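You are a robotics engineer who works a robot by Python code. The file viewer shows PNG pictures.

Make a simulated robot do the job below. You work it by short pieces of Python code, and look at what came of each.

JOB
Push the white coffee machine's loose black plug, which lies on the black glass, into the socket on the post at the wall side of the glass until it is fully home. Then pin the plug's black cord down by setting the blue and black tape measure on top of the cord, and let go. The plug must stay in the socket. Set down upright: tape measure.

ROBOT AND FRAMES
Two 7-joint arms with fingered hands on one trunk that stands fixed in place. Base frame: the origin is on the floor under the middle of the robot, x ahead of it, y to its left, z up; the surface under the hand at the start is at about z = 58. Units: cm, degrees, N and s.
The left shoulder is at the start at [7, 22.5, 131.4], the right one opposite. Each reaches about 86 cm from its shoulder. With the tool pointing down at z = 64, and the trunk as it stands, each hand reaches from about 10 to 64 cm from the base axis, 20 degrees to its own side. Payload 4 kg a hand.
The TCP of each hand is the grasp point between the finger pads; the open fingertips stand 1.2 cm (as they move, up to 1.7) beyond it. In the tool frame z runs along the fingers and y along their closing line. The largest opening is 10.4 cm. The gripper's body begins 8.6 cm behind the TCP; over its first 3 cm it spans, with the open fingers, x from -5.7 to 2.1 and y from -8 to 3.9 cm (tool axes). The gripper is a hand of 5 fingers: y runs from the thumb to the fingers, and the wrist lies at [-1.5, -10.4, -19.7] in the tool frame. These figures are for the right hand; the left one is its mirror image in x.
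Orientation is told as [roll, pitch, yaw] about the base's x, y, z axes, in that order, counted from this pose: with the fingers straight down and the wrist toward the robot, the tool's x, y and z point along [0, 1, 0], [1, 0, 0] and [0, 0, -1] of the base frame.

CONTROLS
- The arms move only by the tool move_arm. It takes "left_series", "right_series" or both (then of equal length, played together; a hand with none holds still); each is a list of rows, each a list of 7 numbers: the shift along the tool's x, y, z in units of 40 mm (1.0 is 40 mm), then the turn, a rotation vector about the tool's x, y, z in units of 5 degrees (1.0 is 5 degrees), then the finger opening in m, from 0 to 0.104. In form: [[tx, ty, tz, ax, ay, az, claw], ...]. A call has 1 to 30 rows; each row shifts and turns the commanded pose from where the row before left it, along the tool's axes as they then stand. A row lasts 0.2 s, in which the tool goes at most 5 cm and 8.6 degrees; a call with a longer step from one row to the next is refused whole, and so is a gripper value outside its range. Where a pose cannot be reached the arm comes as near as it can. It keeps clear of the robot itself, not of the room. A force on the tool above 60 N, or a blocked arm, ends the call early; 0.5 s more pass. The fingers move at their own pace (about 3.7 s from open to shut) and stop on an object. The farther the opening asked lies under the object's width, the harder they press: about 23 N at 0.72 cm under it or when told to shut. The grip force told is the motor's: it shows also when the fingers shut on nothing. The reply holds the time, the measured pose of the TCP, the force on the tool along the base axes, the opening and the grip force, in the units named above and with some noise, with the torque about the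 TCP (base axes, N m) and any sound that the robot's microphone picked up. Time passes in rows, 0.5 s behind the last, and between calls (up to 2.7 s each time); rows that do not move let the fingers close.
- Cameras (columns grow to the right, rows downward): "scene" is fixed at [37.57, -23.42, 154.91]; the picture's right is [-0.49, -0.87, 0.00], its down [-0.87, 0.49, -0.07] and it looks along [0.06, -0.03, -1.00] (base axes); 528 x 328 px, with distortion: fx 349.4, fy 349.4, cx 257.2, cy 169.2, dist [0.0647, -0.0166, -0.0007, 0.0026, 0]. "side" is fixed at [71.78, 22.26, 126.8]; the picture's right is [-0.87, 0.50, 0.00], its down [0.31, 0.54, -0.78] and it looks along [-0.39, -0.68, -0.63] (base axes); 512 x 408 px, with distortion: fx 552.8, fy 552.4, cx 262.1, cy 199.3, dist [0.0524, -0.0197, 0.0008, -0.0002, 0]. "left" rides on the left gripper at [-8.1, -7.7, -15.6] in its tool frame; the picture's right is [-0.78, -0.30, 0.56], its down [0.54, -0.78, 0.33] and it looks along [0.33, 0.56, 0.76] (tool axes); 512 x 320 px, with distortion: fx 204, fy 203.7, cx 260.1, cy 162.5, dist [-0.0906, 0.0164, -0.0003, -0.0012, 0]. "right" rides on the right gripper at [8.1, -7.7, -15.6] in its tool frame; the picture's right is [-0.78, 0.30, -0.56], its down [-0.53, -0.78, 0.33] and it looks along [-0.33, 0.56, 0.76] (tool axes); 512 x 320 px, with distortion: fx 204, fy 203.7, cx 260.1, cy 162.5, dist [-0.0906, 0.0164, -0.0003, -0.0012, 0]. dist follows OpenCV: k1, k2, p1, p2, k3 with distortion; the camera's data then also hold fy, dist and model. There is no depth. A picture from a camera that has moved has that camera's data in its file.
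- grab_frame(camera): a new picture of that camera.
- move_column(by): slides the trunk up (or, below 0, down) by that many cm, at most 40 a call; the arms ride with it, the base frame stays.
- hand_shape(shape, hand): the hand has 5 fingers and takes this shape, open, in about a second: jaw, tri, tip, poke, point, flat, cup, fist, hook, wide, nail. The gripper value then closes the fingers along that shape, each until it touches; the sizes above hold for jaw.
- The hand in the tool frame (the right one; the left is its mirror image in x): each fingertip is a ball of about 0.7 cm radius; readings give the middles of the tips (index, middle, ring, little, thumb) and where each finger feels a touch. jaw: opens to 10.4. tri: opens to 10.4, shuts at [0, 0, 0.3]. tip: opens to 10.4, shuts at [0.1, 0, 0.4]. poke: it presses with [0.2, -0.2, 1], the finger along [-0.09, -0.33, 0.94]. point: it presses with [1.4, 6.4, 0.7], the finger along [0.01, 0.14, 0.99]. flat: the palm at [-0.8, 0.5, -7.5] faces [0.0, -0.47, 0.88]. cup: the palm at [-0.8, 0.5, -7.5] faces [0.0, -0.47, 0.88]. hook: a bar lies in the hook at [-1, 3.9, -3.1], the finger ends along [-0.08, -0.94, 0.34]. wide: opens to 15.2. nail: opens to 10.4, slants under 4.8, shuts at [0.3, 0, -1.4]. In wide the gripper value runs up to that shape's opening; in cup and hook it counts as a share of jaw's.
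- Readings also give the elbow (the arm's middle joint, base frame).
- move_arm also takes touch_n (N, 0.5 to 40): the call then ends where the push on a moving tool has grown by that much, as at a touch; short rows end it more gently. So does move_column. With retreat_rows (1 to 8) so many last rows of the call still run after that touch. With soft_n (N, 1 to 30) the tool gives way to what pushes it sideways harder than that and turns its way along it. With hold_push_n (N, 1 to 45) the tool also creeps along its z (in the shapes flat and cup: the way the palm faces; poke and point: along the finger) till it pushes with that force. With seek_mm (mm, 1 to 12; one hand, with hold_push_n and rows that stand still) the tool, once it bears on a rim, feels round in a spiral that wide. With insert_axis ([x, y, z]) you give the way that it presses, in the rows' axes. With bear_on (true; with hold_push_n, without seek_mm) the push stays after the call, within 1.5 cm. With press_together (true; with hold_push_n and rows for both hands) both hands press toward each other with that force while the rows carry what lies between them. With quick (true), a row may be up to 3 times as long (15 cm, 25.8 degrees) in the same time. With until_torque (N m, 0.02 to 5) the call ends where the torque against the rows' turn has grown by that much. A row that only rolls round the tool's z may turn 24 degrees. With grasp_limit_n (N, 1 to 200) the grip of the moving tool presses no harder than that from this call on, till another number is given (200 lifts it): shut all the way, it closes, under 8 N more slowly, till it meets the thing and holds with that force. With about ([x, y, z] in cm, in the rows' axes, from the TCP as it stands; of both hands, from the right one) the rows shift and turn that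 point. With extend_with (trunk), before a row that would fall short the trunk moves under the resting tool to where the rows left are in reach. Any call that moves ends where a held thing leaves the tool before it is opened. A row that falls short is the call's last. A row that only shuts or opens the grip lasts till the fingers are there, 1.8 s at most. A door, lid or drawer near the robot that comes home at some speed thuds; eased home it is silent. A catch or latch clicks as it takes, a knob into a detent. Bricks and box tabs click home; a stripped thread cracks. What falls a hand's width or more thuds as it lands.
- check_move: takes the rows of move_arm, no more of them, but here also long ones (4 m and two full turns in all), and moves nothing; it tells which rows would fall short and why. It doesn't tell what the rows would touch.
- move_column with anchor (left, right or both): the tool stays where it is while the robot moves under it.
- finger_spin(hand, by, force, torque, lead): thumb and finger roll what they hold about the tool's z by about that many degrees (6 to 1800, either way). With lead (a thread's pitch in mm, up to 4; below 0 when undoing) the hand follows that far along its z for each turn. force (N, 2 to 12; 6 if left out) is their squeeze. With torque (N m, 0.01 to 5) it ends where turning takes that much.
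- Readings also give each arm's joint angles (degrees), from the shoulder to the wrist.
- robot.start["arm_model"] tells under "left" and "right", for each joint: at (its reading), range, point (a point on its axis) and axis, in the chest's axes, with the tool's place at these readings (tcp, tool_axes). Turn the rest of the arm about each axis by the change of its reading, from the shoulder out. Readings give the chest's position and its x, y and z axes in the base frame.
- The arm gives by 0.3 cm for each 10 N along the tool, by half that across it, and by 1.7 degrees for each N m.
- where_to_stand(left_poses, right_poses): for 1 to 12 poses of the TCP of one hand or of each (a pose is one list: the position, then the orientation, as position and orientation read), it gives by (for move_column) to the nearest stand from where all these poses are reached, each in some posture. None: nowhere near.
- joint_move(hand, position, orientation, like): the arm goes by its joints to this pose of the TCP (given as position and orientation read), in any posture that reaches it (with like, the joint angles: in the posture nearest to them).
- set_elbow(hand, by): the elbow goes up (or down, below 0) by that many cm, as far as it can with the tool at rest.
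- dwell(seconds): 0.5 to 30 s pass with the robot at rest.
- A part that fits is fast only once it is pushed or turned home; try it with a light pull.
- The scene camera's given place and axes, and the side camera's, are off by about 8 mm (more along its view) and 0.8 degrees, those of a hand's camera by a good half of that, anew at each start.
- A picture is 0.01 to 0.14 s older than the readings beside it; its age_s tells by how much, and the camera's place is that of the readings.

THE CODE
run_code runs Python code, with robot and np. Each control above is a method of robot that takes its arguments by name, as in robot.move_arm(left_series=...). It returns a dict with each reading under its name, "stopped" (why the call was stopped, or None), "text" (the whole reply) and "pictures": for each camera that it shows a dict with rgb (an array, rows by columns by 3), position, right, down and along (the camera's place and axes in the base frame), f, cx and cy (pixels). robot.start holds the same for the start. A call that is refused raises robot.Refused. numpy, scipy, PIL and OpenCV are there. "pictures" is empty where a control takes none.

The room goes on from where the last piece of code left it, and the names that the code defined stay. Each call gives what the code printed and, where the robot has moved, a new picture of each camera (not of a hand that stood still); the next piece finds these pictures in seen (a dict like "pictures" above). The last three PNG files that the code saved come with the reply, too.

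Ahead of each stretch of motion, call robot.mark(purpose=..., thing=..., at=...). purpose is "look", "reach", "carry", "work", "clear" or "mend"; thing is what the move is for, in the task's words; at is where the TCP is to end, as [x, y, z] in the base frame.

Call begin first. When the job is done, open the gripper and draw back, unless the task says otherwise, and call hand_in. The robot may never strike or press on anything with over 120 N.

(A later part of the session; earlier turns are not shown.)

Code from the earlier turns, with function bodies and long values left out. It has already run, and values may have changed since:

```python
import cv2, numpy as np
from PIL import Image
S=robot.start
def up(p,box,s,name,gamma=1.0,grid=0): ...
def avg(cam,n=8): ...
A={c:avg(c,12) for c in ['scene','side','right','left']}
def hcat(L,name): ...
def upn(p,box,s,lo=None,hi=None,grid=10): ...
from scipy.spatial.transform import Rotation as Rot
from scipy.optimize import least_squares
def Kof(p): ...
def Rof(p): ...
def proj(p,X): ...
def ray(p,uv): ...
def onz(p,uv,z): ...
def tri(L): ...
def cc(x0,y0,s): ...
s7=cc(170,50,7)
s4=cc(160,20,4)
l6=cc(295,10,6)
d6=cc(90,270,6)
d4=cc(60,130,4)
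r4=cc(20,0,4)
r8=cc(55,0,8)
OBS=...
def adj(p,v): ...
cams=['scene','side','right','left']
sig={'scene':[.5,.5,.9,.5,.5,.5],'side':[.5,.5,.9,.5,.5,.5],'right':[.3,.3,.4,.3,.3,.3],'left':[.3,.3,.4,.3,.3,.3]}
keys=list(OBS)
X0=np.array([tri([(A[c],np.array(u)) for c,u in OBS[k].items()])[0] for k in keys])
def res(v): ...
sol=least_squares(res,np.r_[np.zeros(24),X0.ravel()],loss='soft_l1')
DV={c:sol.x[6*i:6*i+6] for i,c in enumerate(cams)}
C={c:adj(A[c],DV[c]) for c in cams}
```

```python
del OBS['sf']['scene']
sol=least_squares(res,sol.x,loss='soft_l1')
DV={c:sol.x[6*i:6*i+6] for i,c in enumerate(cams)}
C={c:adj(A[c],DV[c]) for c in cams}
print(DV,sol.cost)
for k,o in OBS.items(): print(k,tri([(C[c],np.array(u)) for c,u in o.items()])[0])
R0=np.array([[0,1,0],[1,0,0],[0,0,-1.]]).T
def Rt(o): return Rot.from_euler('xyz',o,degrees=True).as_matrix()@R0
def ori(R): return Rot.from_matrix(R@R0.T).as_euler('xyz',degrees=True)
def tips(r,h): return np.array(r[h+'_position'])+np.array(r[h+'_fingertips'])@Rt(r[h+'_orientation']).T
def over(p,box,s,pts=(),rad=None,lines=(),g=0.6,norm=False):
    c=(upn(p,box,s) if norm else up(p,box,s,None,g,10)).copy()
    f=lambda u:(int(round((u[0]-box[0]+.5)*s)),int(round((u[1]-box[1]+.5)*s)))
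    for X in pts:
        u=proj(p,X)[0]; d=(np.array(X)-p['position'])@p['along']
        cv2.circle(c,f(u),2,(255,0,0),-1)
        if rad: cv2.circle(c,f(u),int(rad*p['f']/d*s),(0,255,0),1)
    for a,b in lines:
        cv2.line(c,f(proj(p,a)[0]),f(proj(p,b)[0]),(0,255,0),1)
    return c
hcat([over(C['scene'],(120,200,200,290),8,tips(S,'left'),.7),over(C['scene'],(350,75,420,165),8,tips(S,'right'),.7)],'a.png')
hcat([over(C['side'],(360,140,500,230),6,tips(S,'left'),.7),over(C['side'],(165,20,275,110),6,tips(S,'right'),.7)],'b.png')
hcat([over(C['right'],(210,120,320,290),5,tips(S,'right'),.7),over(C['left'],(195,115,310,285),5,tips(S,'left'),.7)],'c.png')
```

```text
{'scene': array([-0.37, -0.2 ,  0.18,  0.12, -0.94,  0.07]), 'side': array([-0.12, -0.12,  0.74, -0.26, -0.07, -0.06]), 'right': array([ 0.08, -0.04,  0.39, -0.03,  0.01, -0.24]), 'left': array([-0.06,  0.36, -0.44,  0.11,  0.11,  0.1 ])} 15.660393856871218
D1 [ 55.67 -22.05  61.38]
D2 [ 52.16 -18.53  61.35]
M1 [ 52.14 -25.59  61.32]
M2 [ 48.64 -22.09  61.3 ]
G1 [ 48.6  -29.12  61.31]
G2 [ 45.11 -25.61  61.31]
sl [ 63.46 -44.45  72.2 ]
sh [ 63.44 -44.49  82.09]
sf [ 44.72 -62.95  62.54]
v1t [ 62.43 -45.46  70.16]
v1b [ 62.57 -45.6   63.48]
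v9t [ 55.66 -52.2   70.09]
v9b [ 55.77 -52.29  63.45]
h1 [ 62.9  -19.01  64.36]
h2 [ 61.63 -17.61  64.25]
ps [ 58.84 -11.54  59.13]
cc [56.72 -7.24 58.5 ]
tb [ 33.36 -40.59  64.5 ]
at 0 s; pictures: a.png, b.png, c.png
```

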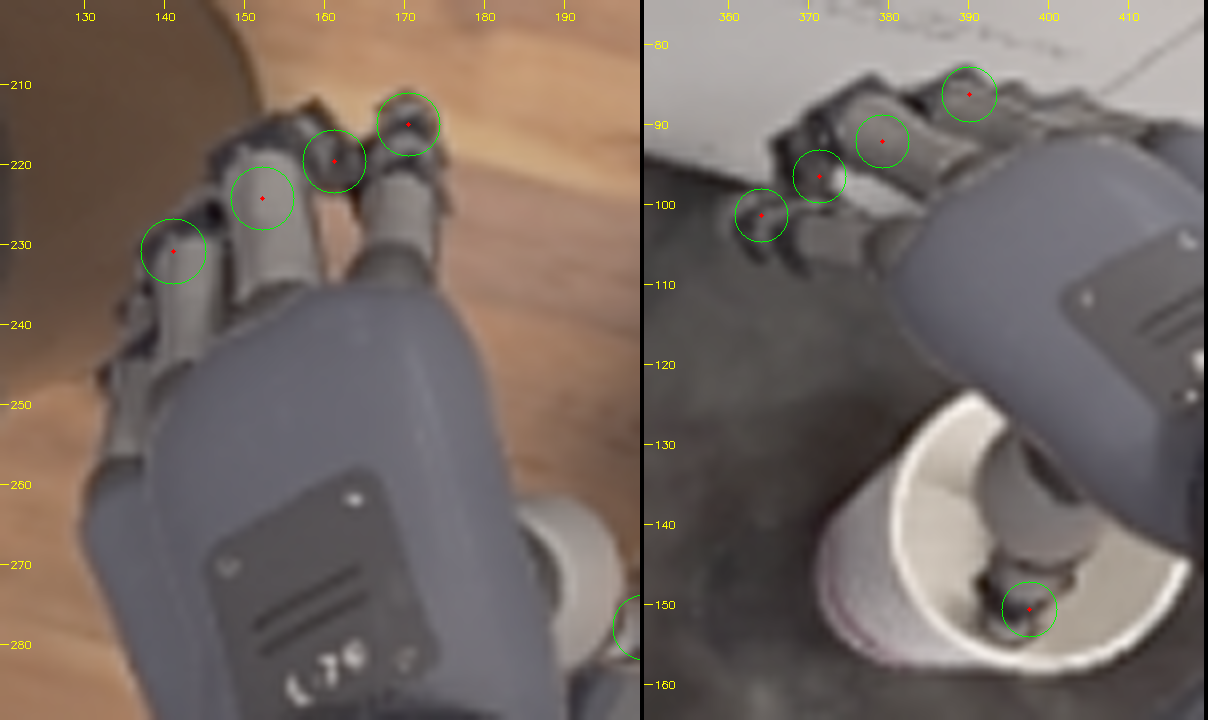

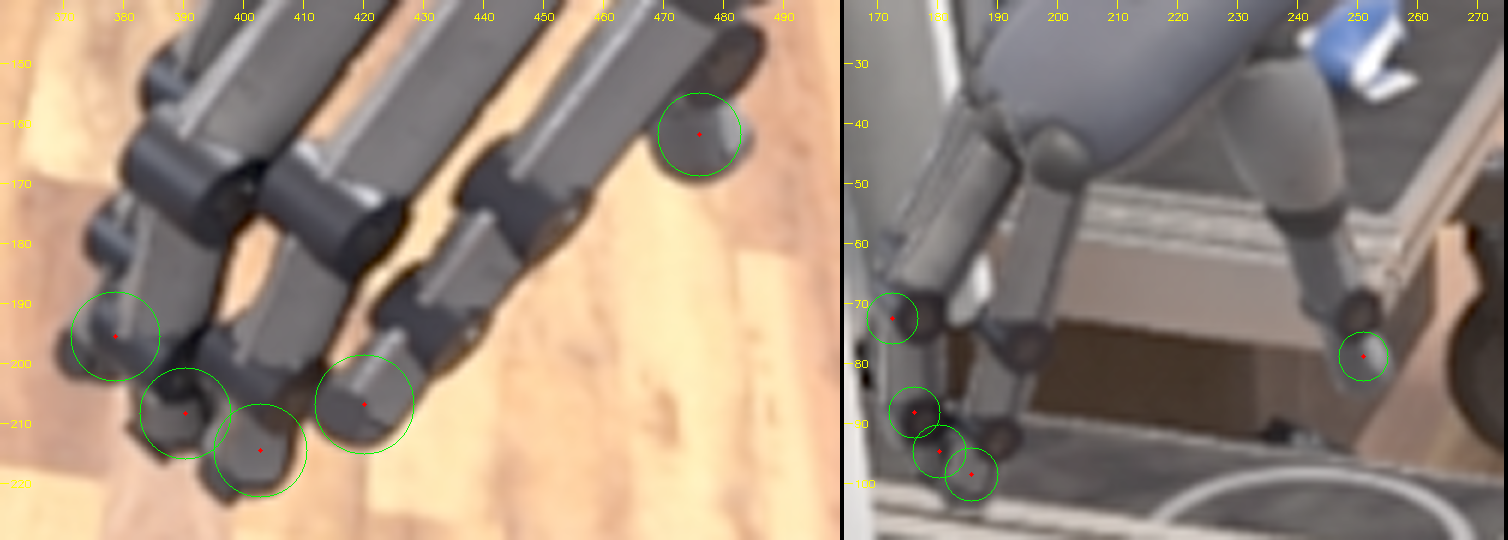

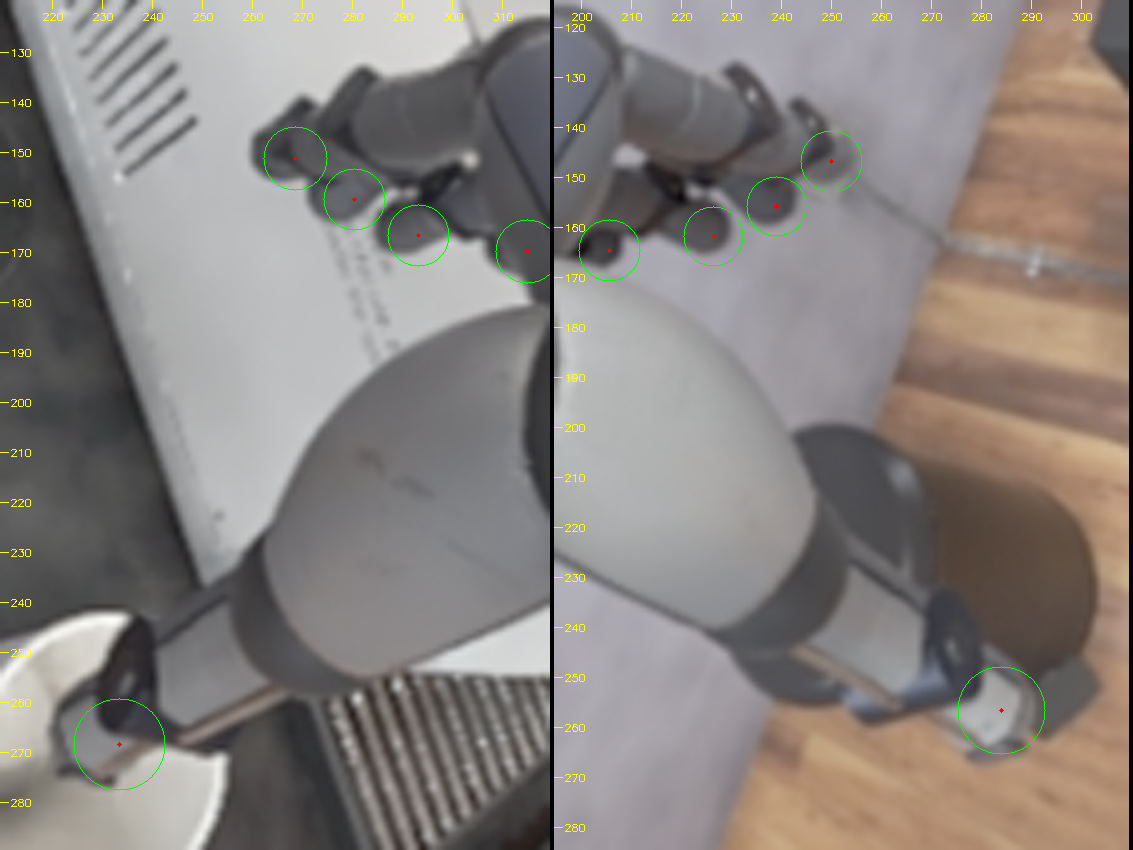

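```python
ps=cc(285,95,12); pd=lambda X,Y:cc(160,222,12)(X-604,Y); pr=cc(155,135,12); pl=lambda X,Y:cc(435,68,12)(X-604,Y)
PO={'tFF':dict(scene=ps(208,232),side=pd(797,325),right=pr(360,145),left=pl(785,205)),
'tFN':dict(scene=ps(222,388),side=pd(1038,315),right=pr(205,225),left=pl(853,355)),
'tRN':dict(scene=ps(358,372),side=pd(1028,242),right=pr(295,410),left=pl(1050,345)),
'tRF':dict(scene=ps(340,238),side=pd(803,255),right=pr(452,325),left=pl(995,205)),
'pinN':dict(side=pd(1002,548),right=pr(170,283),left=pl(805,428)),
'pinF':dict(side=pd(868,553),left=pl(752,365)),
'bFF':dict(scene=ps(165,245),side=pd(805,462),left=pl(722,265)),
'grom':dict(scene=s7(788,178),side=d6(64,80),left=l6(717,302),right=r4(768,462)),
'post_far_front':dict(scene=s7(213,311),side=d6(155,535),left=l6(180,449),right=r8(707,110)),
'post_far_back':dict(scene=s7(137,296),side=d6(88,655),left=l6(117,450),right=r8(690,35)),
'post_near_front':dict(scene=s7(120,632),side=d6(705,668),left=l6(105,688)),
'post_near_back':dict(scene=s7(46,607),side=d6(652,795),left=l6(45,685)),
'plate_tf':dict(scene=s7(232,372),left=l6(198,494),right=r8(637,178)),
'plate_tn':dict(scene=s7(168,603),left=l6(150,669),right=r8(205,97)),
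'plate_bf':dict(scene=s7(272,430),left=l6(256,602),right=r8(612,421)),
'plate_bn':dict(scene=s7(206,634),left=l6(207,757),right=r8(238,382)),
}
PT={}
for k,o in PO.items():
    PT[k],e=tri([(C[c],np.array(u)) for c,u in o.items()]); print(k,PT[k],e)
```

```text
tFF [ 51.45 -42.56  62.73] [array([-0. ,  0.3]), array([-0.3,  0.3]), array([ 0.2, -0.6]), array([0.7, 0.1])]
tFN [ 48.44 -41.21  62.71] [array([-0.1, -0.5]), array([-0.2, -0.2]), array([-1. ,  0.4]), array([ 0.2, -0.1])]
tRN [ 47.34 -44.17  61.12] [array([-0.4,  0.2]), array([ 0. , -0.1]), array([0.3, 0.3]), array([ 0.1, -0.2])]
tRF [ 50.19 -45.52  61.07] [array([ 0.2, -0.2]), array([0.3, 0. ]), array([-0.1,  0.1]), array([-0.4, -0.1])]
pinN [ 49.28 -41.4   58.67] [array([-0.4, -1.3]), array([0.8, 0.1]), array([-1.3,  1.4])]
pinF [ 51.02 -42.04  58.64] [array([-0.3, -0.3]), array([-0.1,  0.3])]
bFF [ 51.92 -41.86  61.1 ] [array([-0.2,  0.3]), array([-1. , -0.5]), array([0.2, 0.4])]
grom [ 63.97 -43.66  60.35] [array([-0.2, -0.2]), array([ 0.5, -0. ]), array([-0. ,  0.2]), array([0.4, 0. ])]
post_far_front [ 67.11 -21.6   69.63] [array([0. , 0.3]), array([0.2, 0.5]), array([-0.1, -0.6]), array([-0. ,  0.3])]
post_far_back [ 69.05 -19.62  69.62] [array([ 0.1, -0.5]), array([0.3, 0.6]), array([ 0.4, -0.1]), array([-0.6, -0.6])]
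post_near_front [ 58.81 -13.43  69.67] [array([ 0.2, -0.5]), array([ 0.8, -0. ]), array([-0.3,  0.2])]
post_near_back [ 60.81 -11.53  69.61] [array([ 0.2, -0.2]), array([0.7, 0.3]), array([-0.2, -0.1])]
plate_tf [ 65.44 -21.13  68.16] [array([-0.1, -0.1]), array([0.3, 0.3]), array([ 0.1, -0.4])]
plate_tn [ 59.21 -15.28  68.34] [array([ 0.3, -0.5]), array([-0.1,  0.4]), array([-0.5, -0.4])]
plate_bf [ 65.22 -21.21  60.06] [array([-0.1, -0.1]), array([-0.1, -0.5]), array([-0.7,  0.5])]
plate_bn [ 59.34 -15.18  60.08] [array([ 0.3, -0.1]), array([-0.2,  0.2]), array([ 0.1, -0.1])]
at 0 s; pictures: none, as the robot has not moved
```

```python
cs=[s4(*p) for p in [(622,405),(645,402),(665,393),(677,365),(668,335),(645,310),(615,296),(580,292),(540,295),(500,294),(465,283),(450,258),(460,232),(485,222)]]
cl=[l6(*p) for p in [(1062,520),(1100,507),(1140,493),(1172,465),(1188,420),(1170,380),(1120,347),(1060,330),(1000,330),(930,348),(860,378),(790,398),(720,407),(675,398),(655,368),(672,332),(710,308)]]
cd=[d4(*p) for p in [(505,470),(500,440),(485,415),(460,403),(425,400),(380,412),(340,445),(318,490),(313,540),(303,595),(280,645),(250,673),(210,682),(180,668),(166,635),(166,610)]]
def dpoly(u,L):
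    L=np.array(L);a=L[:-1];b=L[1:];t=np.clip(((u-a)*(b-a)).sum(1)/((b-a)**2).sum(1),0,1)
    return np.linalg.norm(a+t[:,None]*(b-a)-u,axis=1).min()
cord=[]
for u in cs:
    zs=np.arange(57.5,66,.05); Xs=[onz(C['scene'],u,z) for z in zs]
    e=[dpoly(proj(C['left'],X)[0],cl)**2+dpoly(proj(C['side'],X)[0],cd)**2 for X in Xs]
    cord.append(Xs[int(np.argmin(e))]); print(cord[-1],round(min(e),2))
cord=np.array(cord); print('len',np.linalg.norm(np.diff(cord,axis=0),axis=1).sum())
def plugR(head,tilt,roll=0):
    h=np.radians(head);t=np.radians(tilt);f=np.array([np.cos(h),np.sin(h),0]);Z=np.array([0,0,1.])
    u=f*np.cos(t)+Z*np.sin(t); n=f*np.sin(t)-Z*np.cos(t); w=np.cross(n,u)
    return np.array([u,w,n]).T@Rot.from_euler('z',roll,degrees=True).as_matrix()
def pluglines(c,R,L=3.6,W=3.6,T=2.0,PL=1.9):
    # c = centre of back face
    V=lambda a,b,d:c+R@np.array([a,b,d]); out=[]
    for d in (0,T):
        q=[V(L/2,W/2,d),V(L/2,-W/2,d),V(-L/2,-W/2,d),V(-L/2,W/2,d)]
        out+=[(q[i],q[(i+1)%4]) for i in range(4)]
    out+=[(V(a*L/2,b*W/2,0),V(a*L/2,b*W/2,T)) for a in(1,-1) for b in (1,-1)]
    out+=[(V(0,b*.95,T),V(0,b*.95,T+PL)) for b in (1,-1)]
    return out
pc=np.array([49.36,-43.37,61.98]); pR=plugR(66.5,27)
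Ls=pluglines(pc,pR)
hcat([over(C['scene'],(285,95,335,145),12,lines=Ls,norm=True),over(C['side'],(160,222,210,272),12,lines=Ls,norm=True)],'a.png')
hcat([over(C['right'],(155,135,205,185),12,lines=Ls,norm=True),over(C['left'],(435,68,485,118),12,lines=Ls,norm=True)],'b.png')
hcat([upn(C['scene'],(310,160,360,205),9),upn(C['side'],(255,190,310,250),9),upn(C['right'],(88,210,140,275),9)],'c.png')
```

```text
[ 48.59 -45.55  59.1 ] 4.79
[ 48.09 -47.23  58.25] 0.08
[ 47.9  -48.59  58.8 ] 0.66
[ 49.04 -49.91  60.1 ] 1.13
[ 51.07 -50.26  60.6 ] 0.21
[ 53.28 -49.67  60.9 ] 0.2
[ 55.1  -48.38  60.95] 0.04
[ 56.68 -46.68  60.1 ] 0.05
[ 58.03 -44.4   59.25] 0.27
[ 59.48 -42.06  59.1 ] 0.02
[ 61.32 -40.31  59.25] 0.06
[ 63.33 -40.24  59.35] 0.58
[ 64.32 -41.55  60.3 ] 0.93
[ 64.08 -43.37  60.3 ] 0.21
len 28.570780140683247
at 0 s; pictures: a.png, b.png, c.png
```

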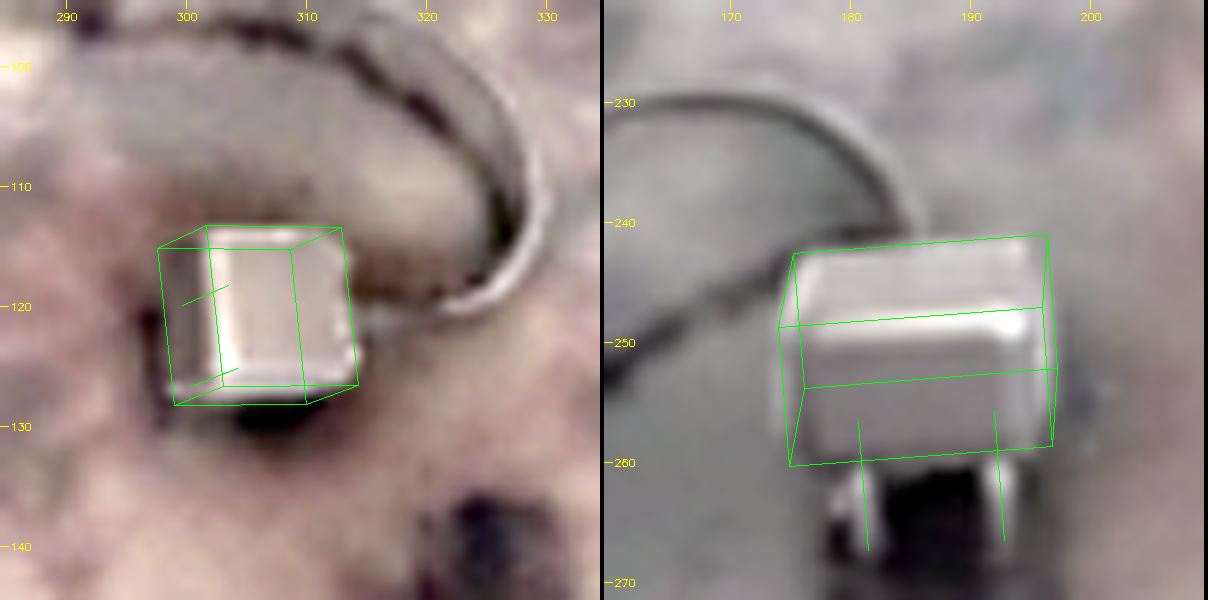

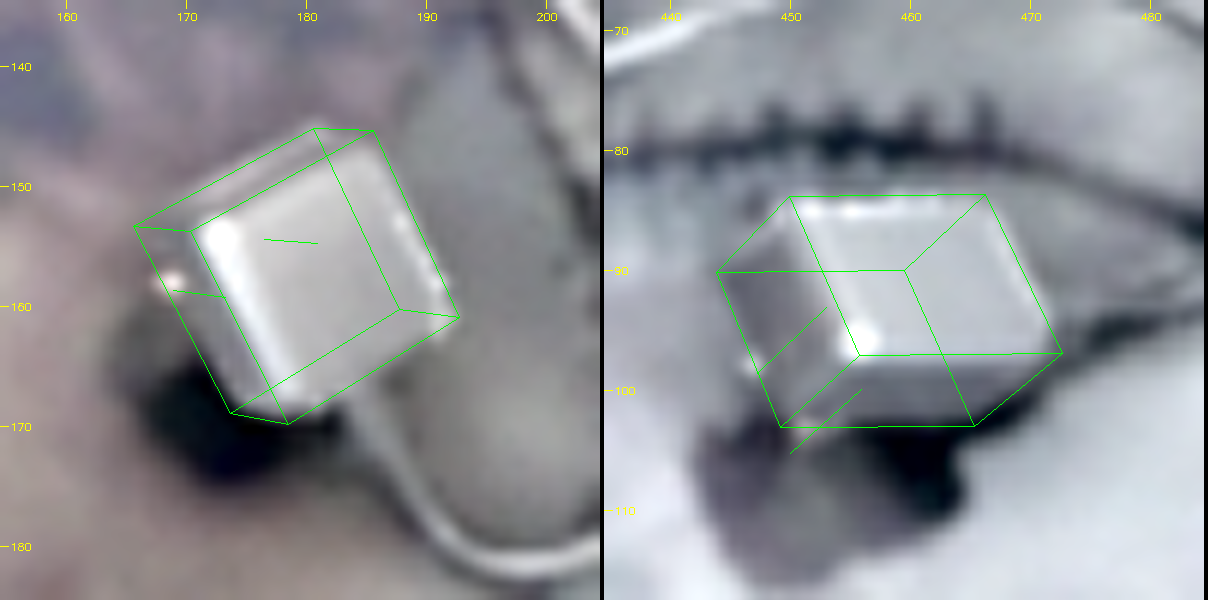

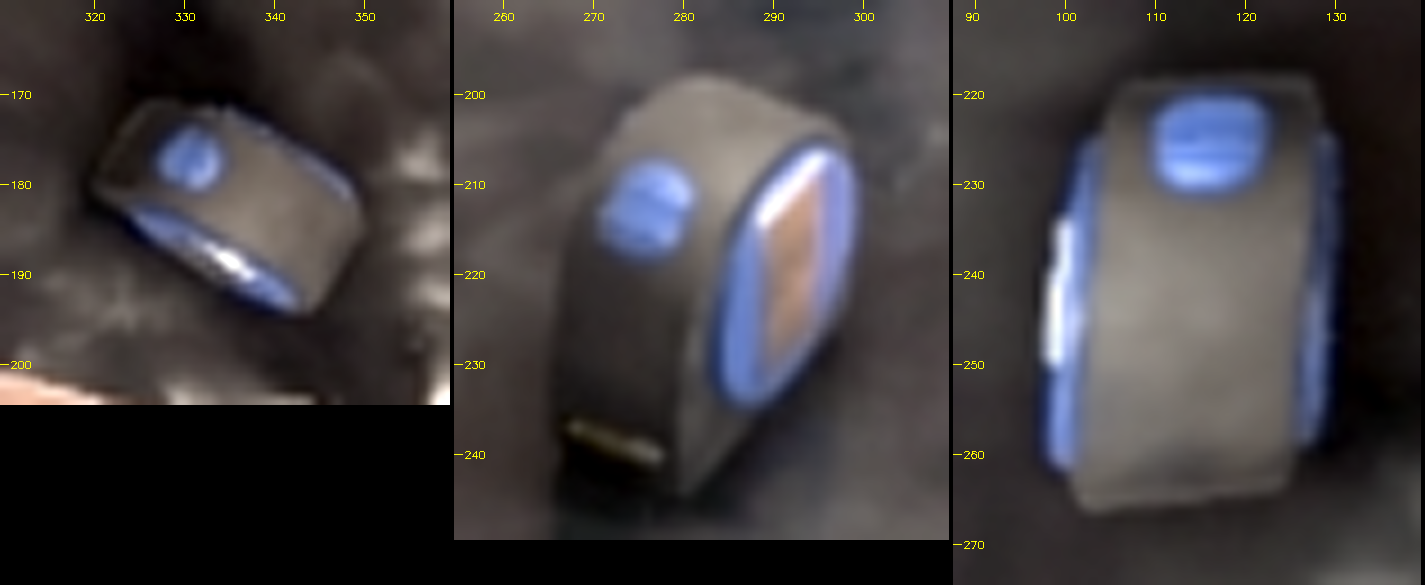

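```python
def toolR(head,b):
    # tool z leans b deg from straight down toward heading 'head'; tool y points to head-90
    return plugR(head,b)
print(ori(toolR(90,0)),ori(toolR(66.5,-3)),ori(toolR(45.5,60)))
print('cup1',tri([(C['side'],np.array(d4(673,42))),(C['right'],np.array(r4(838,1094))),(C['scene'],np.array(s4(960,481)))]))
print('cup2',onz(C['scene'],s4(1115,696),68.5))
H=(tri([(C[c],np.array(u)) for c,u in OBS['h1'].items()])[0]+tri([(C[c],np.array(u)) for c,u in OBS['h2'].items()])[0])/2
print(H)
poses=[[49.5,-43,61.5,*ori(toolR(66.5,-3))],[61.2,-19.4,64.7,*ori(toolR(45.5,60))],[32,-42,63,*ori(toolR(30,0))],[62,-33,63,*ori(toolR(15,0))]]
print(robot.where_to_stand(right_poses=[list(map(float,p)) for p in poses]))
AM=S['arm_model']['right']
def fk(q,chest):
    pts=[np.array(p,float) for p in AM['point']]; ax=[np.array(a,float) for a in AM['axis']]
    R=np.eye(3);t=np.zeros(3);out=[]
    for i in range(7):
        out.append(R@pts[i]+t+chest)
        Ri=Rot.from_rotvec(ax[i]/np.linalg.norm(ax[i])*np.radians(q[i]-AM['at'][i])).as_matrix()
        t=t+R@(pts[i]-Ri@pts[i]);R=R@Ri
    return R@np.array(AM['tcp'])+t+chest,R@np.array(AM['tool_axes']).T,out
def ik(p,R,chest,q0):
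    lo,hi=np.array(AM['range']).T
    def f(q):
        a,b,_=fk(q,chest); return np.r_[a-p,30*Rot.from_matrix(b@R.T).as_rotvec(),0.003*(q-q0)]
    s=least_squares(f,np.clip(q0,lo+1,hi-1),bounds=(lo,hi)); return s.x,np.linalg.norm(s.fun[:6])
for dz in (0,-8,-14,-20):
    q=np.array(AM['at'])
    for p in poses:
        ch=np.array([0,0,131.46+dz]); q,e=ik(np.array(p[:3]),Rt(p[3:]),ch,q); print(dz,q.round(),round(e,2),fk(q,ch)[2][3])
```

```text
[ 0.  0. -0.] [ -3.    0.  -23.5] [ 60.    0.  -44.5]
cup1 (array([ 33.39, -58.37,  69.26]), [array([0.4, 0.3]), array([ 1.2, -0.1]), array([-0.3,  0.2])])
cup2 [ 17.73 -59.98  68.5 ]
[ 62.26 -18.31  64.31]
{'stopped': None, 'text': 'by: -30.0', 'by': -30.0, 'pictures': {}}
0 [ 17.  23. -24.  35.  -3. -18.  49.] 0.01 [ 17.71 -34.75 102.72]
0 [ 28.   3. -17.   7.  10.  30.  75.] 3.15 [ 24.02 -23.46 103.17]
0 [ 20.  10.  37.   2.  58.  24. -41.] 10.59 [ 19.71 -29.4  101.76]
0 [ 43.  -2.  57.   7.  75.  41. -73.] 5.74 [ 30.5  -23.27 108.25]
-8 [  8.  35. -26.  66.   6. -36.  52.] 0.0 [ 12.72 -40.76  96.54]
-8 [ 14.   8. -16.  44.  20.  10.  65.] 0.0 [ 16.66 -26.74  92.15]
-8 [-22.  10.  10.  95. -21. -55.  66.] 0.0 [ -3.45 -28.32  92.65]
-8 [ 48.   1.  -5.   7. -40. -53. 102.] 0.94 [ 32.66 -22.98 102.67]
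-14 [  6.  42. -26.  80.  11. -46.  53.] 0.0 [ 11.3  -44.07  92.82]
-14 [ 6.  7. -7. 66. 17. -5. 62.] 0.0 [ 12.58 -26.38  85.13]
-14 [-24.   8.  14. 108. -18. -63.  58.] 0.0 [ -4.7  -27.76  87.  ]
-14 [ 37.   0.   1.  39. -39. -69.  86.] 0.01 [ 28.26 -22.71  92.18]
-20 [  5.  49. -25.  91.  16. -54.  54.] 0.0 [ 10.76 -46.86  89.48]
-20 [  3.   7.  -5.  81.  11. -17.  67.] 0.0 [ 10.74 -26.4   78.87]
-20 [-26.  13.  13. 119. -13. -74.  58.] 0.0 [ -5.41 -30.56  81.91]
-20 [ 34.   1.  -1.  56. -34. -80.  78.] 0.0 [ 26.88 -23.23  85.08]
at 0 s; pictures: scene, side
```

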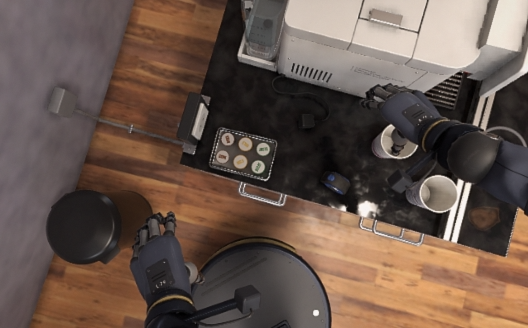

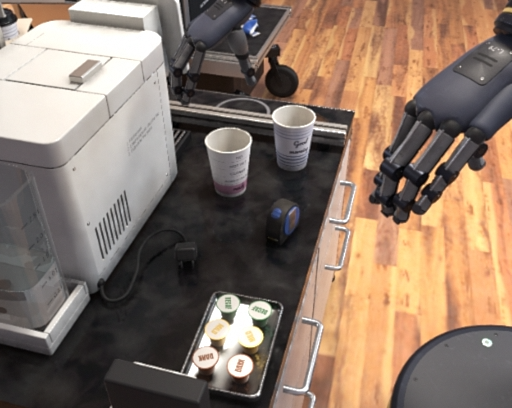

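```python
from scipy.spatial.transform import Slerp
from scipy.interpolate import PchipInterpolator
last=S
def cur(r=None):
    r=r or last; return np.array(r['right_position'],float),Rt(r['right_orientation'])
def rows_from(p0,Rr,poses):
    out=[]
    for p,R,w in poses:
        out.append([*(Rr.T@(p-p0)/4),*(np.degrees(Rot.from_matrix(Rr.T@R).as_rotvec())/5),w/100]); p0,Rr=p,R
    return [[float(x) for x in r] for r in out]
def path(way,w0,step=2.5,astep=5,ease=True,start=None):
    p0,Rr=start or cur()
    Pn=[p0]+[np.array(w[0],float) for w in way]; Rs=[Rr]+[w[1] for w in way]; W=[w0]+[w[2] for w in way]
    T=[0]
    for i in range(1,len(Pn)):
        T.append(T[-1]+max(np.linalg.norm(Pn[i]-Pn[i-1])/step,np.degrees(Rot.from_matrix(Rs[i-1].T@Rs[i]).magnitude())/astep,0.5))
    rv=[Rot.from_matrix(Rr.T@R).as_rotvec() for R in Rs]
    n=int(np.ceil(T[-1]*(1.2 if ease else 1))); s=np.arange(1,n+1)/n
    if ease: s=0.5*s+0.5*(3*s*s-2*s**3)
    f=PchipInterpolator(T,np.c_[Pn,rv,W]); V=f(s*T[-1])
    poses=[(v[:3],Rr@Rot.from_rotvec(v[3:6]).as_matrix(),float(np.clip(v[6],0,10.4))) for v in V]
    return rows_from(p0,Rr,poses),poses
def show(r):
    for k in ['stopped','t','right_position','right_orientation','right_wrist_force','right_wrist_torque','right_width','right_grasp_force','right_fingertips','right_joint angles','right_elbow','chest position']: print(k,r.get(k))
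    known=set(S.keys())
    for k in r:
        if k not in known: print('*',k,r[k])
def go(rows,**kw):
    global last
    last=robot.move_arm(right_series=rows,**kw); show(last); return last
robot.mark(purpose='reach',thing='black plug',at=[49.6,-42.8,61.7])
last=robot.hand_shape(shape='tri',hand='right'); print(last['text'])
rows,po=path([([49.3,-42.7,83.5],toolR(66.5,-3),6.0)],10.4,step=2.2)
print(len(rows),robot.check_move(right_series=rows)['text'])
go(rows)
B1={c:avg(c,8) for c in ['right']}; r1=last
```

```text
t: 0.9
left_position: [36.7, -7.08, 94.88]
left_orientation: [0.1, 0.0, 0.0]
left_wrist_force: [-0.6, -0.5, 0.2]
left_wrist_torque: [-0.01, -0.01, -0.02]
left_width: 10.37
left_grasp_force: 0.1
left_shape: jaw
left_fingertips: [[-0.61, 5.83, 0.21], [1.18, 5.92, 0.42], [2.75, 5.94, -0.03], [4.25, 5.75, -1.9], [-0.06, -5.87, 0.21]]
left_joint angles: [30.1, 4.7, -74.7, 114.8, -5.7, -108.4, 72.9]
left_elbow: [23.88, 23.23, 102.97]
right_position: [38.51, -50.49, 85.36]
right_orientation: [0.0, 0.0, 0.2]
right_wrist_force: [-0.3, -0.9, -0.4]
right_wrist_torque: [0.01, 0.03, -0.01]
right_width: 10.23
right_grasp_force: 0.1
right_shape: tri
right_fingertips: [[0.81, 5.85, 0.25], [-0.9, 5.92, 0.4], [-2.45, -0.82, -4.93], [-3.62, -0.92, -5.57], [0.0, -5.96, 0.18]]
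right_joint angles: [-33.8, 83.8, -12.3, 98.6, 32.9, -12.6, 51.6]
right_elbow: [6.11, -55.14, 127.04]
trunk travel left (down, up): [-80.9, 13.1]
chest position: [0.02, -0.1, 131.46]
chest axes: [[1.0, -0.0001, -0.0001], [0.0001, 1.0, 0.0002], [0.0001, -0.0002, 1.0]]
8 every row is in reach
right fingertips at the last pose, as now bent (base frame): [[55.0, -44.1, 83.1], [54.3, -45.8, 83.1], [47.7, -44.3, 88.5], [47.2, -45.3, 89.2], [43.9, -40.2, 83.2]]
stopped None
t 3.0
right_position [49.3, -42.53, 83.5]
right_orientation [-2.9, 0.1, -23.9]
right_wrist_force [0.2, 0.0, 0.6]
right_wrist_torque [0.0, -0.01, 0.01]
right_width 5.71
right_grasp_force 0.1
right_fingertips [[0.85, 3.64, 0.34], [-0.96, 3.59, 0.37], [-2.53, -0.69, -5.61], [-3.64, -0.79, -6.09], [0.0, -3.46, 0.3]]
right_joint angles [3.7, 49.3, -21.8, 95.4, 16.3, -57.4, 52.9]
right_elbow [10.27, -46.79, 109.44]
chest position [0.03, -0.09, 131.46]
* right joints allow a turn about the tool's z of [170.0, -190.0]
at 3 s; pictures: scene, right, side
```

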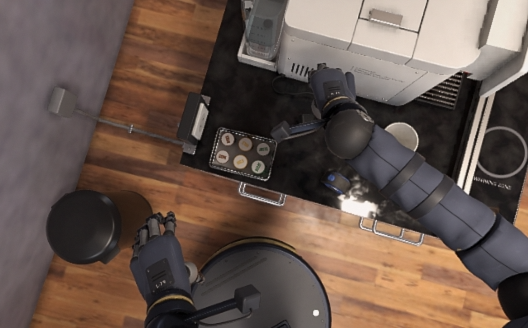

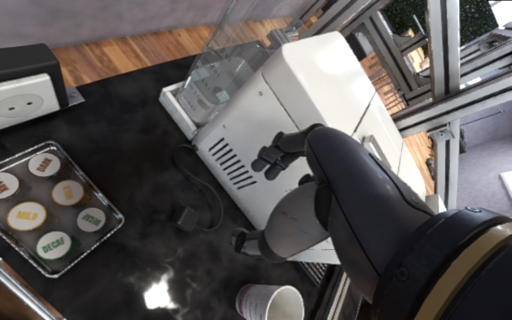

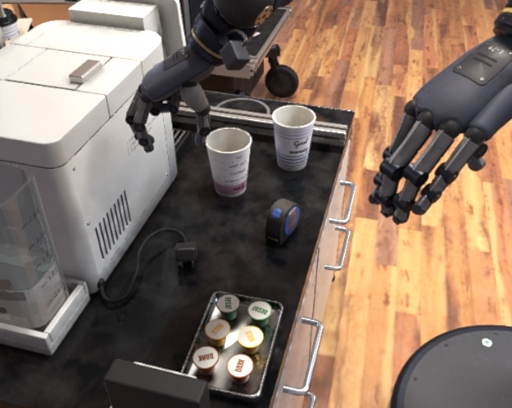

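```python
B1['side']=avg('side',6); B1['scene']=avg('scene',6)
last=robot.move_column(by=-16.5); show(last); r2=last
B2={c:avg(c,10) for c in cams}
C2={c:adj(B2[c],DV[c]) for c in cams}
u=proj(C2['right'],pc)[0].astype(int); box=(u[0]-45,u[1]-45,u[0]+55,u[1]+55)
hcat([over(C2['right'],box,7,lines=Ls,norm=True),upn(C2['right'],box,7)],'a.png')
```

```text
stopped None
t 5.6
right_position [49.24, -42.5, 67.0]
right_orientation [-2.9, 0.0, -23.7]
right_wrist_force [0.2, 0.2, -0.2]
right_wrist_torque [-0.01, 0.01, -0.01]
right_width 6.03
right_grasp_force 0.0
right_fingertips [[0.79, 3.68, 0.41], [-0.85, 3.68, 0.45], [-2.53, -0.69, -5.61], [-3.7, -0.79, -6.17], [0.01, -3.82, 0.3]]
right_joint angles [3.9, 49.7, -22.4, 95.4, 16.4, -57.2, 53.3]
right_elbow [10.26, -47.24, 93.39]
chest position [0.02, -0.01, 114.84]
at 6 s; pictures: scene, right, left, side, a.png
```

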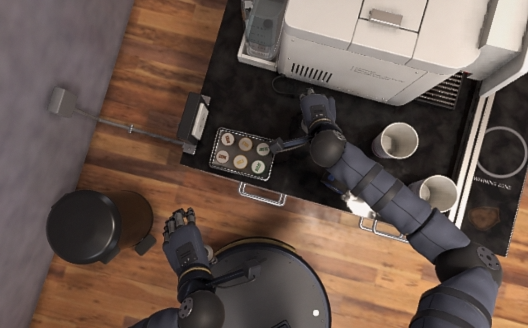

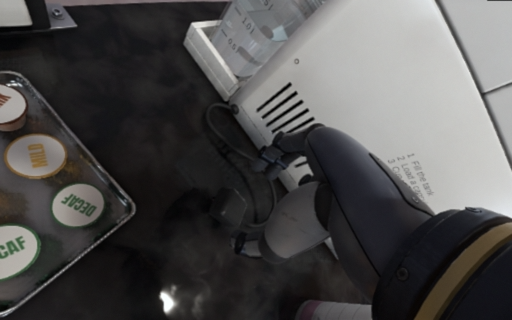

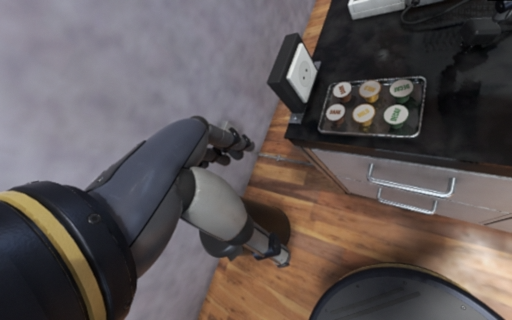

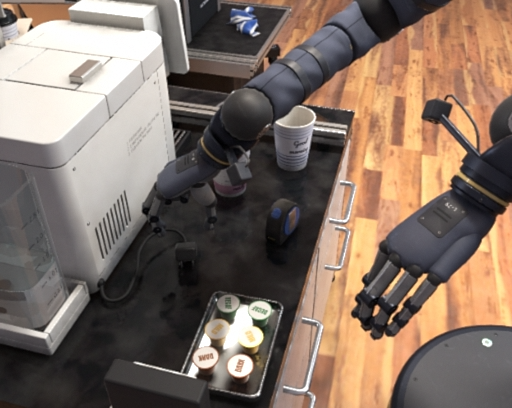

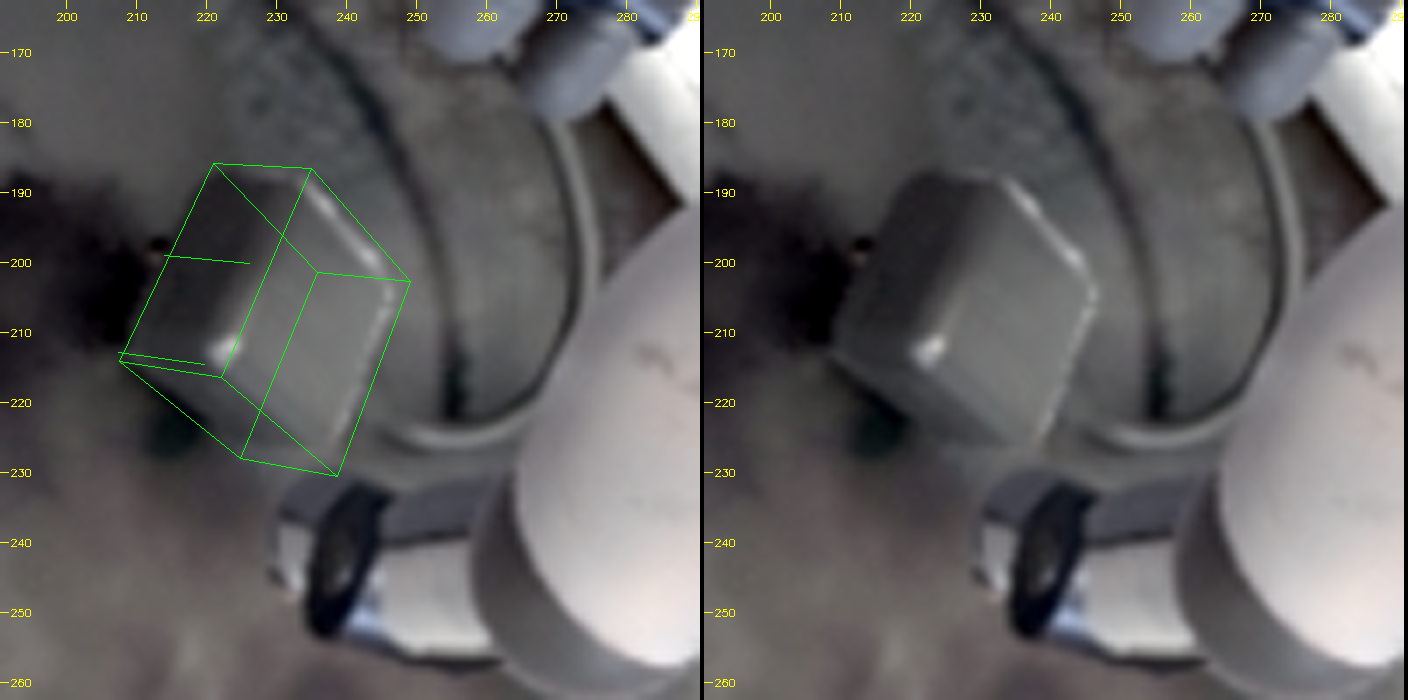

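```python
views={'scene':('scene',A['scene']),'side':('side',A['side']),'right':('right',A['right']),'left':('left',A['left']),'r1':('right',B1['right']),'r2':('right',B2['right']),'l2':('left',B2['left'])}
XL={k:tri([(C[c],np.array(u)) for c,u in o.items()])[0] for k,o in OBS.items()}
def tiles(vn,ks,hw=12,s=8):
    cam,p=views[vn]; q=adj(p,DV[cam]); T=[]
    for k in ks:
        u=proj(q,XL[k])[0]; x,y=int(round(u[0])),int(round(u[1])); h,w=p['rgb'].shape[:2]
        if not(3<x<w-3 and 3<y<h-3): continue
        im=np.pad(p['rgb'],((40,40),(40,40),(0,0)))[y+40-hw:y+40+hw+1,x+40-hw:x+40+hw+1]
        c=cv2.resize(np.clip(im/im.max()*255,0,255).astype(np.uint8),None,fx=s,fy=s,interpolation=cv2.INTER_CUBIC)
        cv2.circle(c,(int((u[0]-x+hw+.5)*s),int((u[1]-y+hw+.5)*s)),2,(255,0,0),-1); cv2.putText(c,f'{vn} {k} {u[0]:.1f},{u[1]:.1f}',(2,12),0,.4,(0,255,0),1); T.append(c)
    return T
T=sum([tiles(v,['h1','h2','sl','sh','v1t','v1b','v9t','v9b','ps','cc']) for v in ['r1','r2','l2']],[])
while len(T)%7: T.append(T[0]*0)
Image.fromarray(np.vstack([np.hstack(T[i:i+7]) for i in range(0,len(T),7)])).save('a.png')
def ortho(p,o,ex,ey,half,res=0.05):
    g=np.arange(-half,half+1e-6,res); X,Y=np.meshgrid(g,g)
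    u=proj(p,o+X.reshape(-1,1)*ex+Y.reshape(-1,1)*ey).astype(np.float32)
    return cv2.remap(p['rgb'].astype(np.float32),u[:,0].reshape(X.shape),u[:,1].reshape(X.shape),cv2.INTER_CUBIC)
ex,ey,ez=np.eye(3)
Image.fromarray(np.vstack([np.hstack([np.clip(ortho(adj(p,DV[c]),XL[k],ex,-ey,2.8,.04),0,255).astype(np.uint8) for vn,(c,p) in views.items()]) for k in ['D1','D2','M1','M2','G1','G2']])).save('b.png')
```

```text
at 6 s; pictures: a.png, b.png
```

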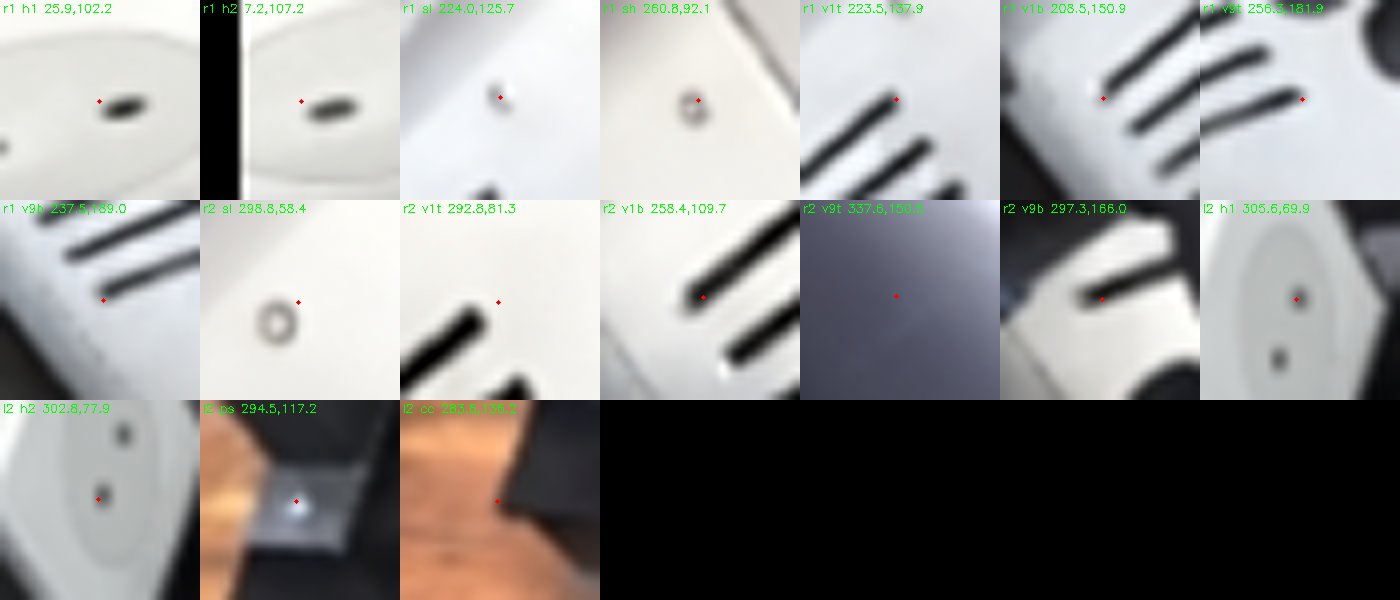

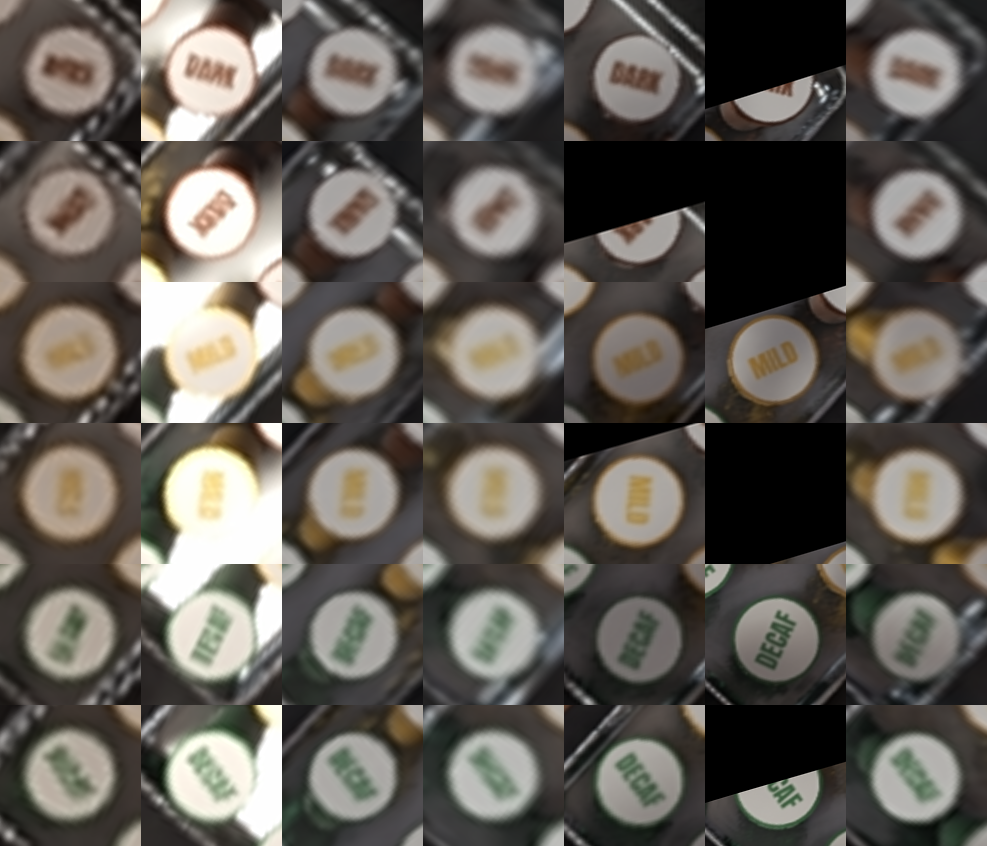

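```python
from scipy.ndimage import map_coordinates, gaussian_filter
def podfit(q,X):
    im=ortho(q,X,ex,ey,3.0,.04); g=gaussian_filter(im[...,2],1); n=g.shape[0]//2
    c=np.array([n,n],float)
    for it in range(2):
        pts=[]
        for a in np.linspace(0,2*np.pi,60,endpoint=False):
            d=np.array([np.cos(a),np.sin(a)]); rr=np.arange(34,56,.25); xy=c+rr[:,None]*d
            v=map_coordinates(g,[xy[:,1],xy[:,0]],order=1)
            if v.min()<1.0: continue
            i=np.argmin(np.gradient(v)); pts.append(xy[i])
        if len(pts)<32: return None
        pts=np.array(pts); s=least_squares(lambda v:np.linalg.norm(pts-v[:2],axis=1)-v[2],[*c,43],loss='cauchy',f_scale=.7); c=s.x[:2]
    return proj(q,X+np.r_[(c-n)*.04,0])[0]
def blob(p,u,r=3):
    g=p['rgb'].mean(2); u=np.array(u,float)
    for it in range(3):
        x,y=int(round(u[0])),int(round(u[1])); w=g[y-r:y+r+1,x-r:x+r+1]; bg=np.median(w); w=np.clip(bg-w-0.15*(bg-w.min()),0,None)
        Y,X=np.mgrid[y-r:y+r+1,x-r:x+r+1]; u=np.array([(w*X).sum(),(w*Y).sum()])/w.sum()
    return u
for k in ['D1','D2','M1','M2','G1','G2']:
    for vn,(c,p) in views.items():
        if vn=='side': continue
        u=podfit(adj(p,DV[c]),XL[k])
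        if u is not None: OBS[k][vn]=u
for k,vn,u,r in [('h1','r1',(29,103),4),('h2','r1',(11,108),4),('h1','l2',(306,70),3),('h2','l2',(303,77.5),3)]: OBS[k][vn]=blob(views[vn][1],u,r)
for k in ('h1','h2'):
    for vn in ('right','left'): OBS[k][vn]=blob(views[vn][1],OBS[k][vn],3)
OBS['sl'].update(r1=(224.1,125.6),r2=(296.2,61.0)); OBS['sh'].update(r1=(260.2,93.0)); OBS['v1t'].update(r1=(223.6,137.7),r2=(290.9,83.0)); OBS['v1b'].update(r1=(208.6,150.3),r2=(256.0,110.8))
OBS['v9t'].update(r1=(256.2,181.1));OBS['v9b'].update(r1=(236.9,188.3),r2=(294.1,166.1));OBS['ps'].update(l2=(294.6,117.4));OBS['cc'].update(l2=(283.3,137.5))
def BA(tipobs=()):
    global DV,XL,VV,C
    keys=list(OBS); hv=[v for v in views if views[v][0] in('left','right')]
    nb=24+6*len(hv)
    def mk(v):
        out={}
        for vn,(c,p) in views.items():
            i=cams.index(c); d=v[6*i:6*i+6].copy()
            if vn in hv: j=hv.index(vn); d+=v[24+6*j:30+6*j]
            out[vn]=adj(p,d)
        return out
    idx={vn:[i for i,k in enumerate(keys) if vn in OBS[k]] for vn in views}
    U={vn:np.array([OBS[keys[i]][vn] for i in idx[vn]]) for vn in views}
    Wt={vn:np.array([0.2 if keys[i][0] in 'DMGh' else 0.5 for i in idx[vn]])[:,None] for vn in views}
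    def res(v):
        Q=mk(v); X=v[nb:].reshape(-1,3); r=[v[6*i:6*i+6]/sig[c] for i,c in enumerate(cams)]
        r.append((v[24:nb].reshape(-1,6)/[.05,.05,.05,.08,.08,.08]).ravel())
        for vn in views: r.append(((proj(Q[vn],X[idx[vn]])-U[vn])/Wt[vn]).ravel())
        pz=X[[keys.index(k) for k in ['D1','D2','M1','M2','G1','G2']],2]; r.append((pz-pz.mean())/.02)
        a,b=X[keys.index('h1')],X[keys.index('h2')]; r.append([(a[2]-b[2])/.02])
        return np.concatenate(r)
    v0=np.r_[np.concatenate([DV[c] for c in cams]),np.zeros(6*len(hv)),np.array([XL[k] for k in keys]).ravel()]
    s=least_squares(res,v0,loss='soft_l1')
    DV={c:s.x[6*i:6*i+6] for i,c in enumerate(cams)}; XL=dict(zip(keys,s.x[nb:].reshape(-1,3))); C=mk(s.x)
    print('cost',s.cost,len(s.fun),DV); print(dict(zip(hv,s.x[24:nb].reshape(-1,6))))
    sd=np.sqrt(np.diag(np.linalg.inv(s.jac.T@s.jac)))[nb:].reshape(-1,3)
    for k,d in zip(keys,sd): print(k,XL[k],d,np.round([np.linalg.norm(proj(C[vn],XL[k])[0]-u) for vn,u in OBS[k].items()],1))
BA()
for k,o in PO.items():
    PT[k],e=tri([(C[c],np.array(u)) for c,u in o.items()]); print(k,PT[k])
```

```text
cost 25.838802874852068 247 {'scene': array([-0.31, -0.17, -0.08,  0.03, -0.84,  0.05]), 'side': array([-0.14, -0.1 ,  0.49, -0.33,  0.01, -0.19]), 'right': array([ 0.16, -0.02,  0.19, -0.59,  0.02, -0.39]), 'left': array([ 0.04,  0.77, -0.26,  0.17,  0.35, -0.  ])}
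{'right': array([-0.01,  0.01,  0.04, -0.03, -0.01, -0.03]), 'left': array([-0.  , -0.  , -0.02,  0.03,  0.01, -0.01]), 'r1': array([ 0.  , -0.02, -0.02,  0.03, -0.03,  0.  ]), 'r2': array([ 0.02,  0.01, -0.01, -0.02,  0.04,  0.01]), 'l2': array([ 0.  ,  0.01,  0.01, -0.02,  0.  ,  0.01])}
D1 [ 55.55 -22.17  60.79] [0.2  0.22 0.32] [0.  0.2 0.2 0.1 0.1 0. ]
D2 [ 52.   -18.61  60.79] [0.21 0.22 0.32] [0.1 0.1 0.2 0.1 0.1]
M1 [ 52.   -25.71  60.79] [0.2  0.21 0.31] [0.1 0.1 0.2 0.  0.  0.1 0.1]
M2 [ 48.46 -22.17  60.79] [0.2  0.22 0.32] [0.1 0.1 0.3 0.1 0.2 0.1]
G1 [ 48.44 -29.26  60.79] [0.2  0.21 0.32] [0.1 0.1 0.2 0.1 0.1 0.1 0.2]
G2 [ 44.89 -25.7   60.79] [0.2  0.21 0.32] [0.  0.  0.1 0.  0.1 0.1]
sl [ 63.45 -44.73  71.72] [0.19 0.19 0.31] [0.3 0.2 0.2 0.3 0.1 0.1]
sh [ 63.44 -44.74  81.75] [0.19 0.19 0.3 ] [0.1 0.1 0.4 0.3]
sf [ 44.48 -63.64  61.81] [0.23 0.25 0.41] [0.1 0.1]
v1t [ 62.39 -45.75  69.7 ] [0.19 0.2  0.31] [0.1 0.1 0.1 0.3 0.1 0.2]
v1b [ 62.5  -45.87  62.89] [0.2  0.21 0.34] [0.6 0.2 0.4 0.4 0.2 0.7]
v9t [ 55.58 -52.58  69.61] [0.2  0.2  0.33] [0.3 0.1 0.1 0.2 0.2]
v9b [ 55.67 -52.63  62.8 ] [0.2  0.22 0.35] [0.3 0.2 0.2 1.4 0.1 0.5]
h1 [ 62.89 -19.07  63.67] [0.21 0.22 0.32] [0.2 0.1 0.  0.  0. ]
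h2 [ 61.54 -17.72  63.67] [0.21 0.23 0.32] [0.3 0.1 0.  0.  0.1]
ps [ 58.76 -11.51  58.44] [0.25 0.26 0.37] [0.2 0.6 0.1 0.2]
cc [56.64 -7.11 57.72] [0.26 0.29 0.4 ] [0.4 0.5 0.1 1. ]
tb [ 32.99 -40.82  64.01] [0.22 0.21 0.35] [0.6 0.4 0.5]
tFF [ 51.31 -42.83  62.16]
tFN [ 48.27 -41.46  62.16]
tRN [ 47.16 -44.47  60.53]
tRF [ 50.03 -45.84  60.47]
pinN [ 49.09 -41.68  58.06]
pinF [ 50.87 -42.31  58.06]
bFF [ 51.78 -42.12  60.54]
grom [ 63.95 -43.98  59.7 ]
post_far_front [ 67.1  -21.7   69.08]
post_far_back [ 69.07 -19.71  69.06]
post_near_front [ 58.72 -13.46  69.15]
post_near_back [ 60.73 -11.54  69.07]
plate_tf [ 65.44 -21.21  67.56]
plate_tn [ 59.13 -15.32  67.79]
plate_bf [ 65.21 -21.32  59.36]
plate_bn [ 59.25 -15.23  59.45]
at 6 s; pictures: none, as the robot has not moved
```

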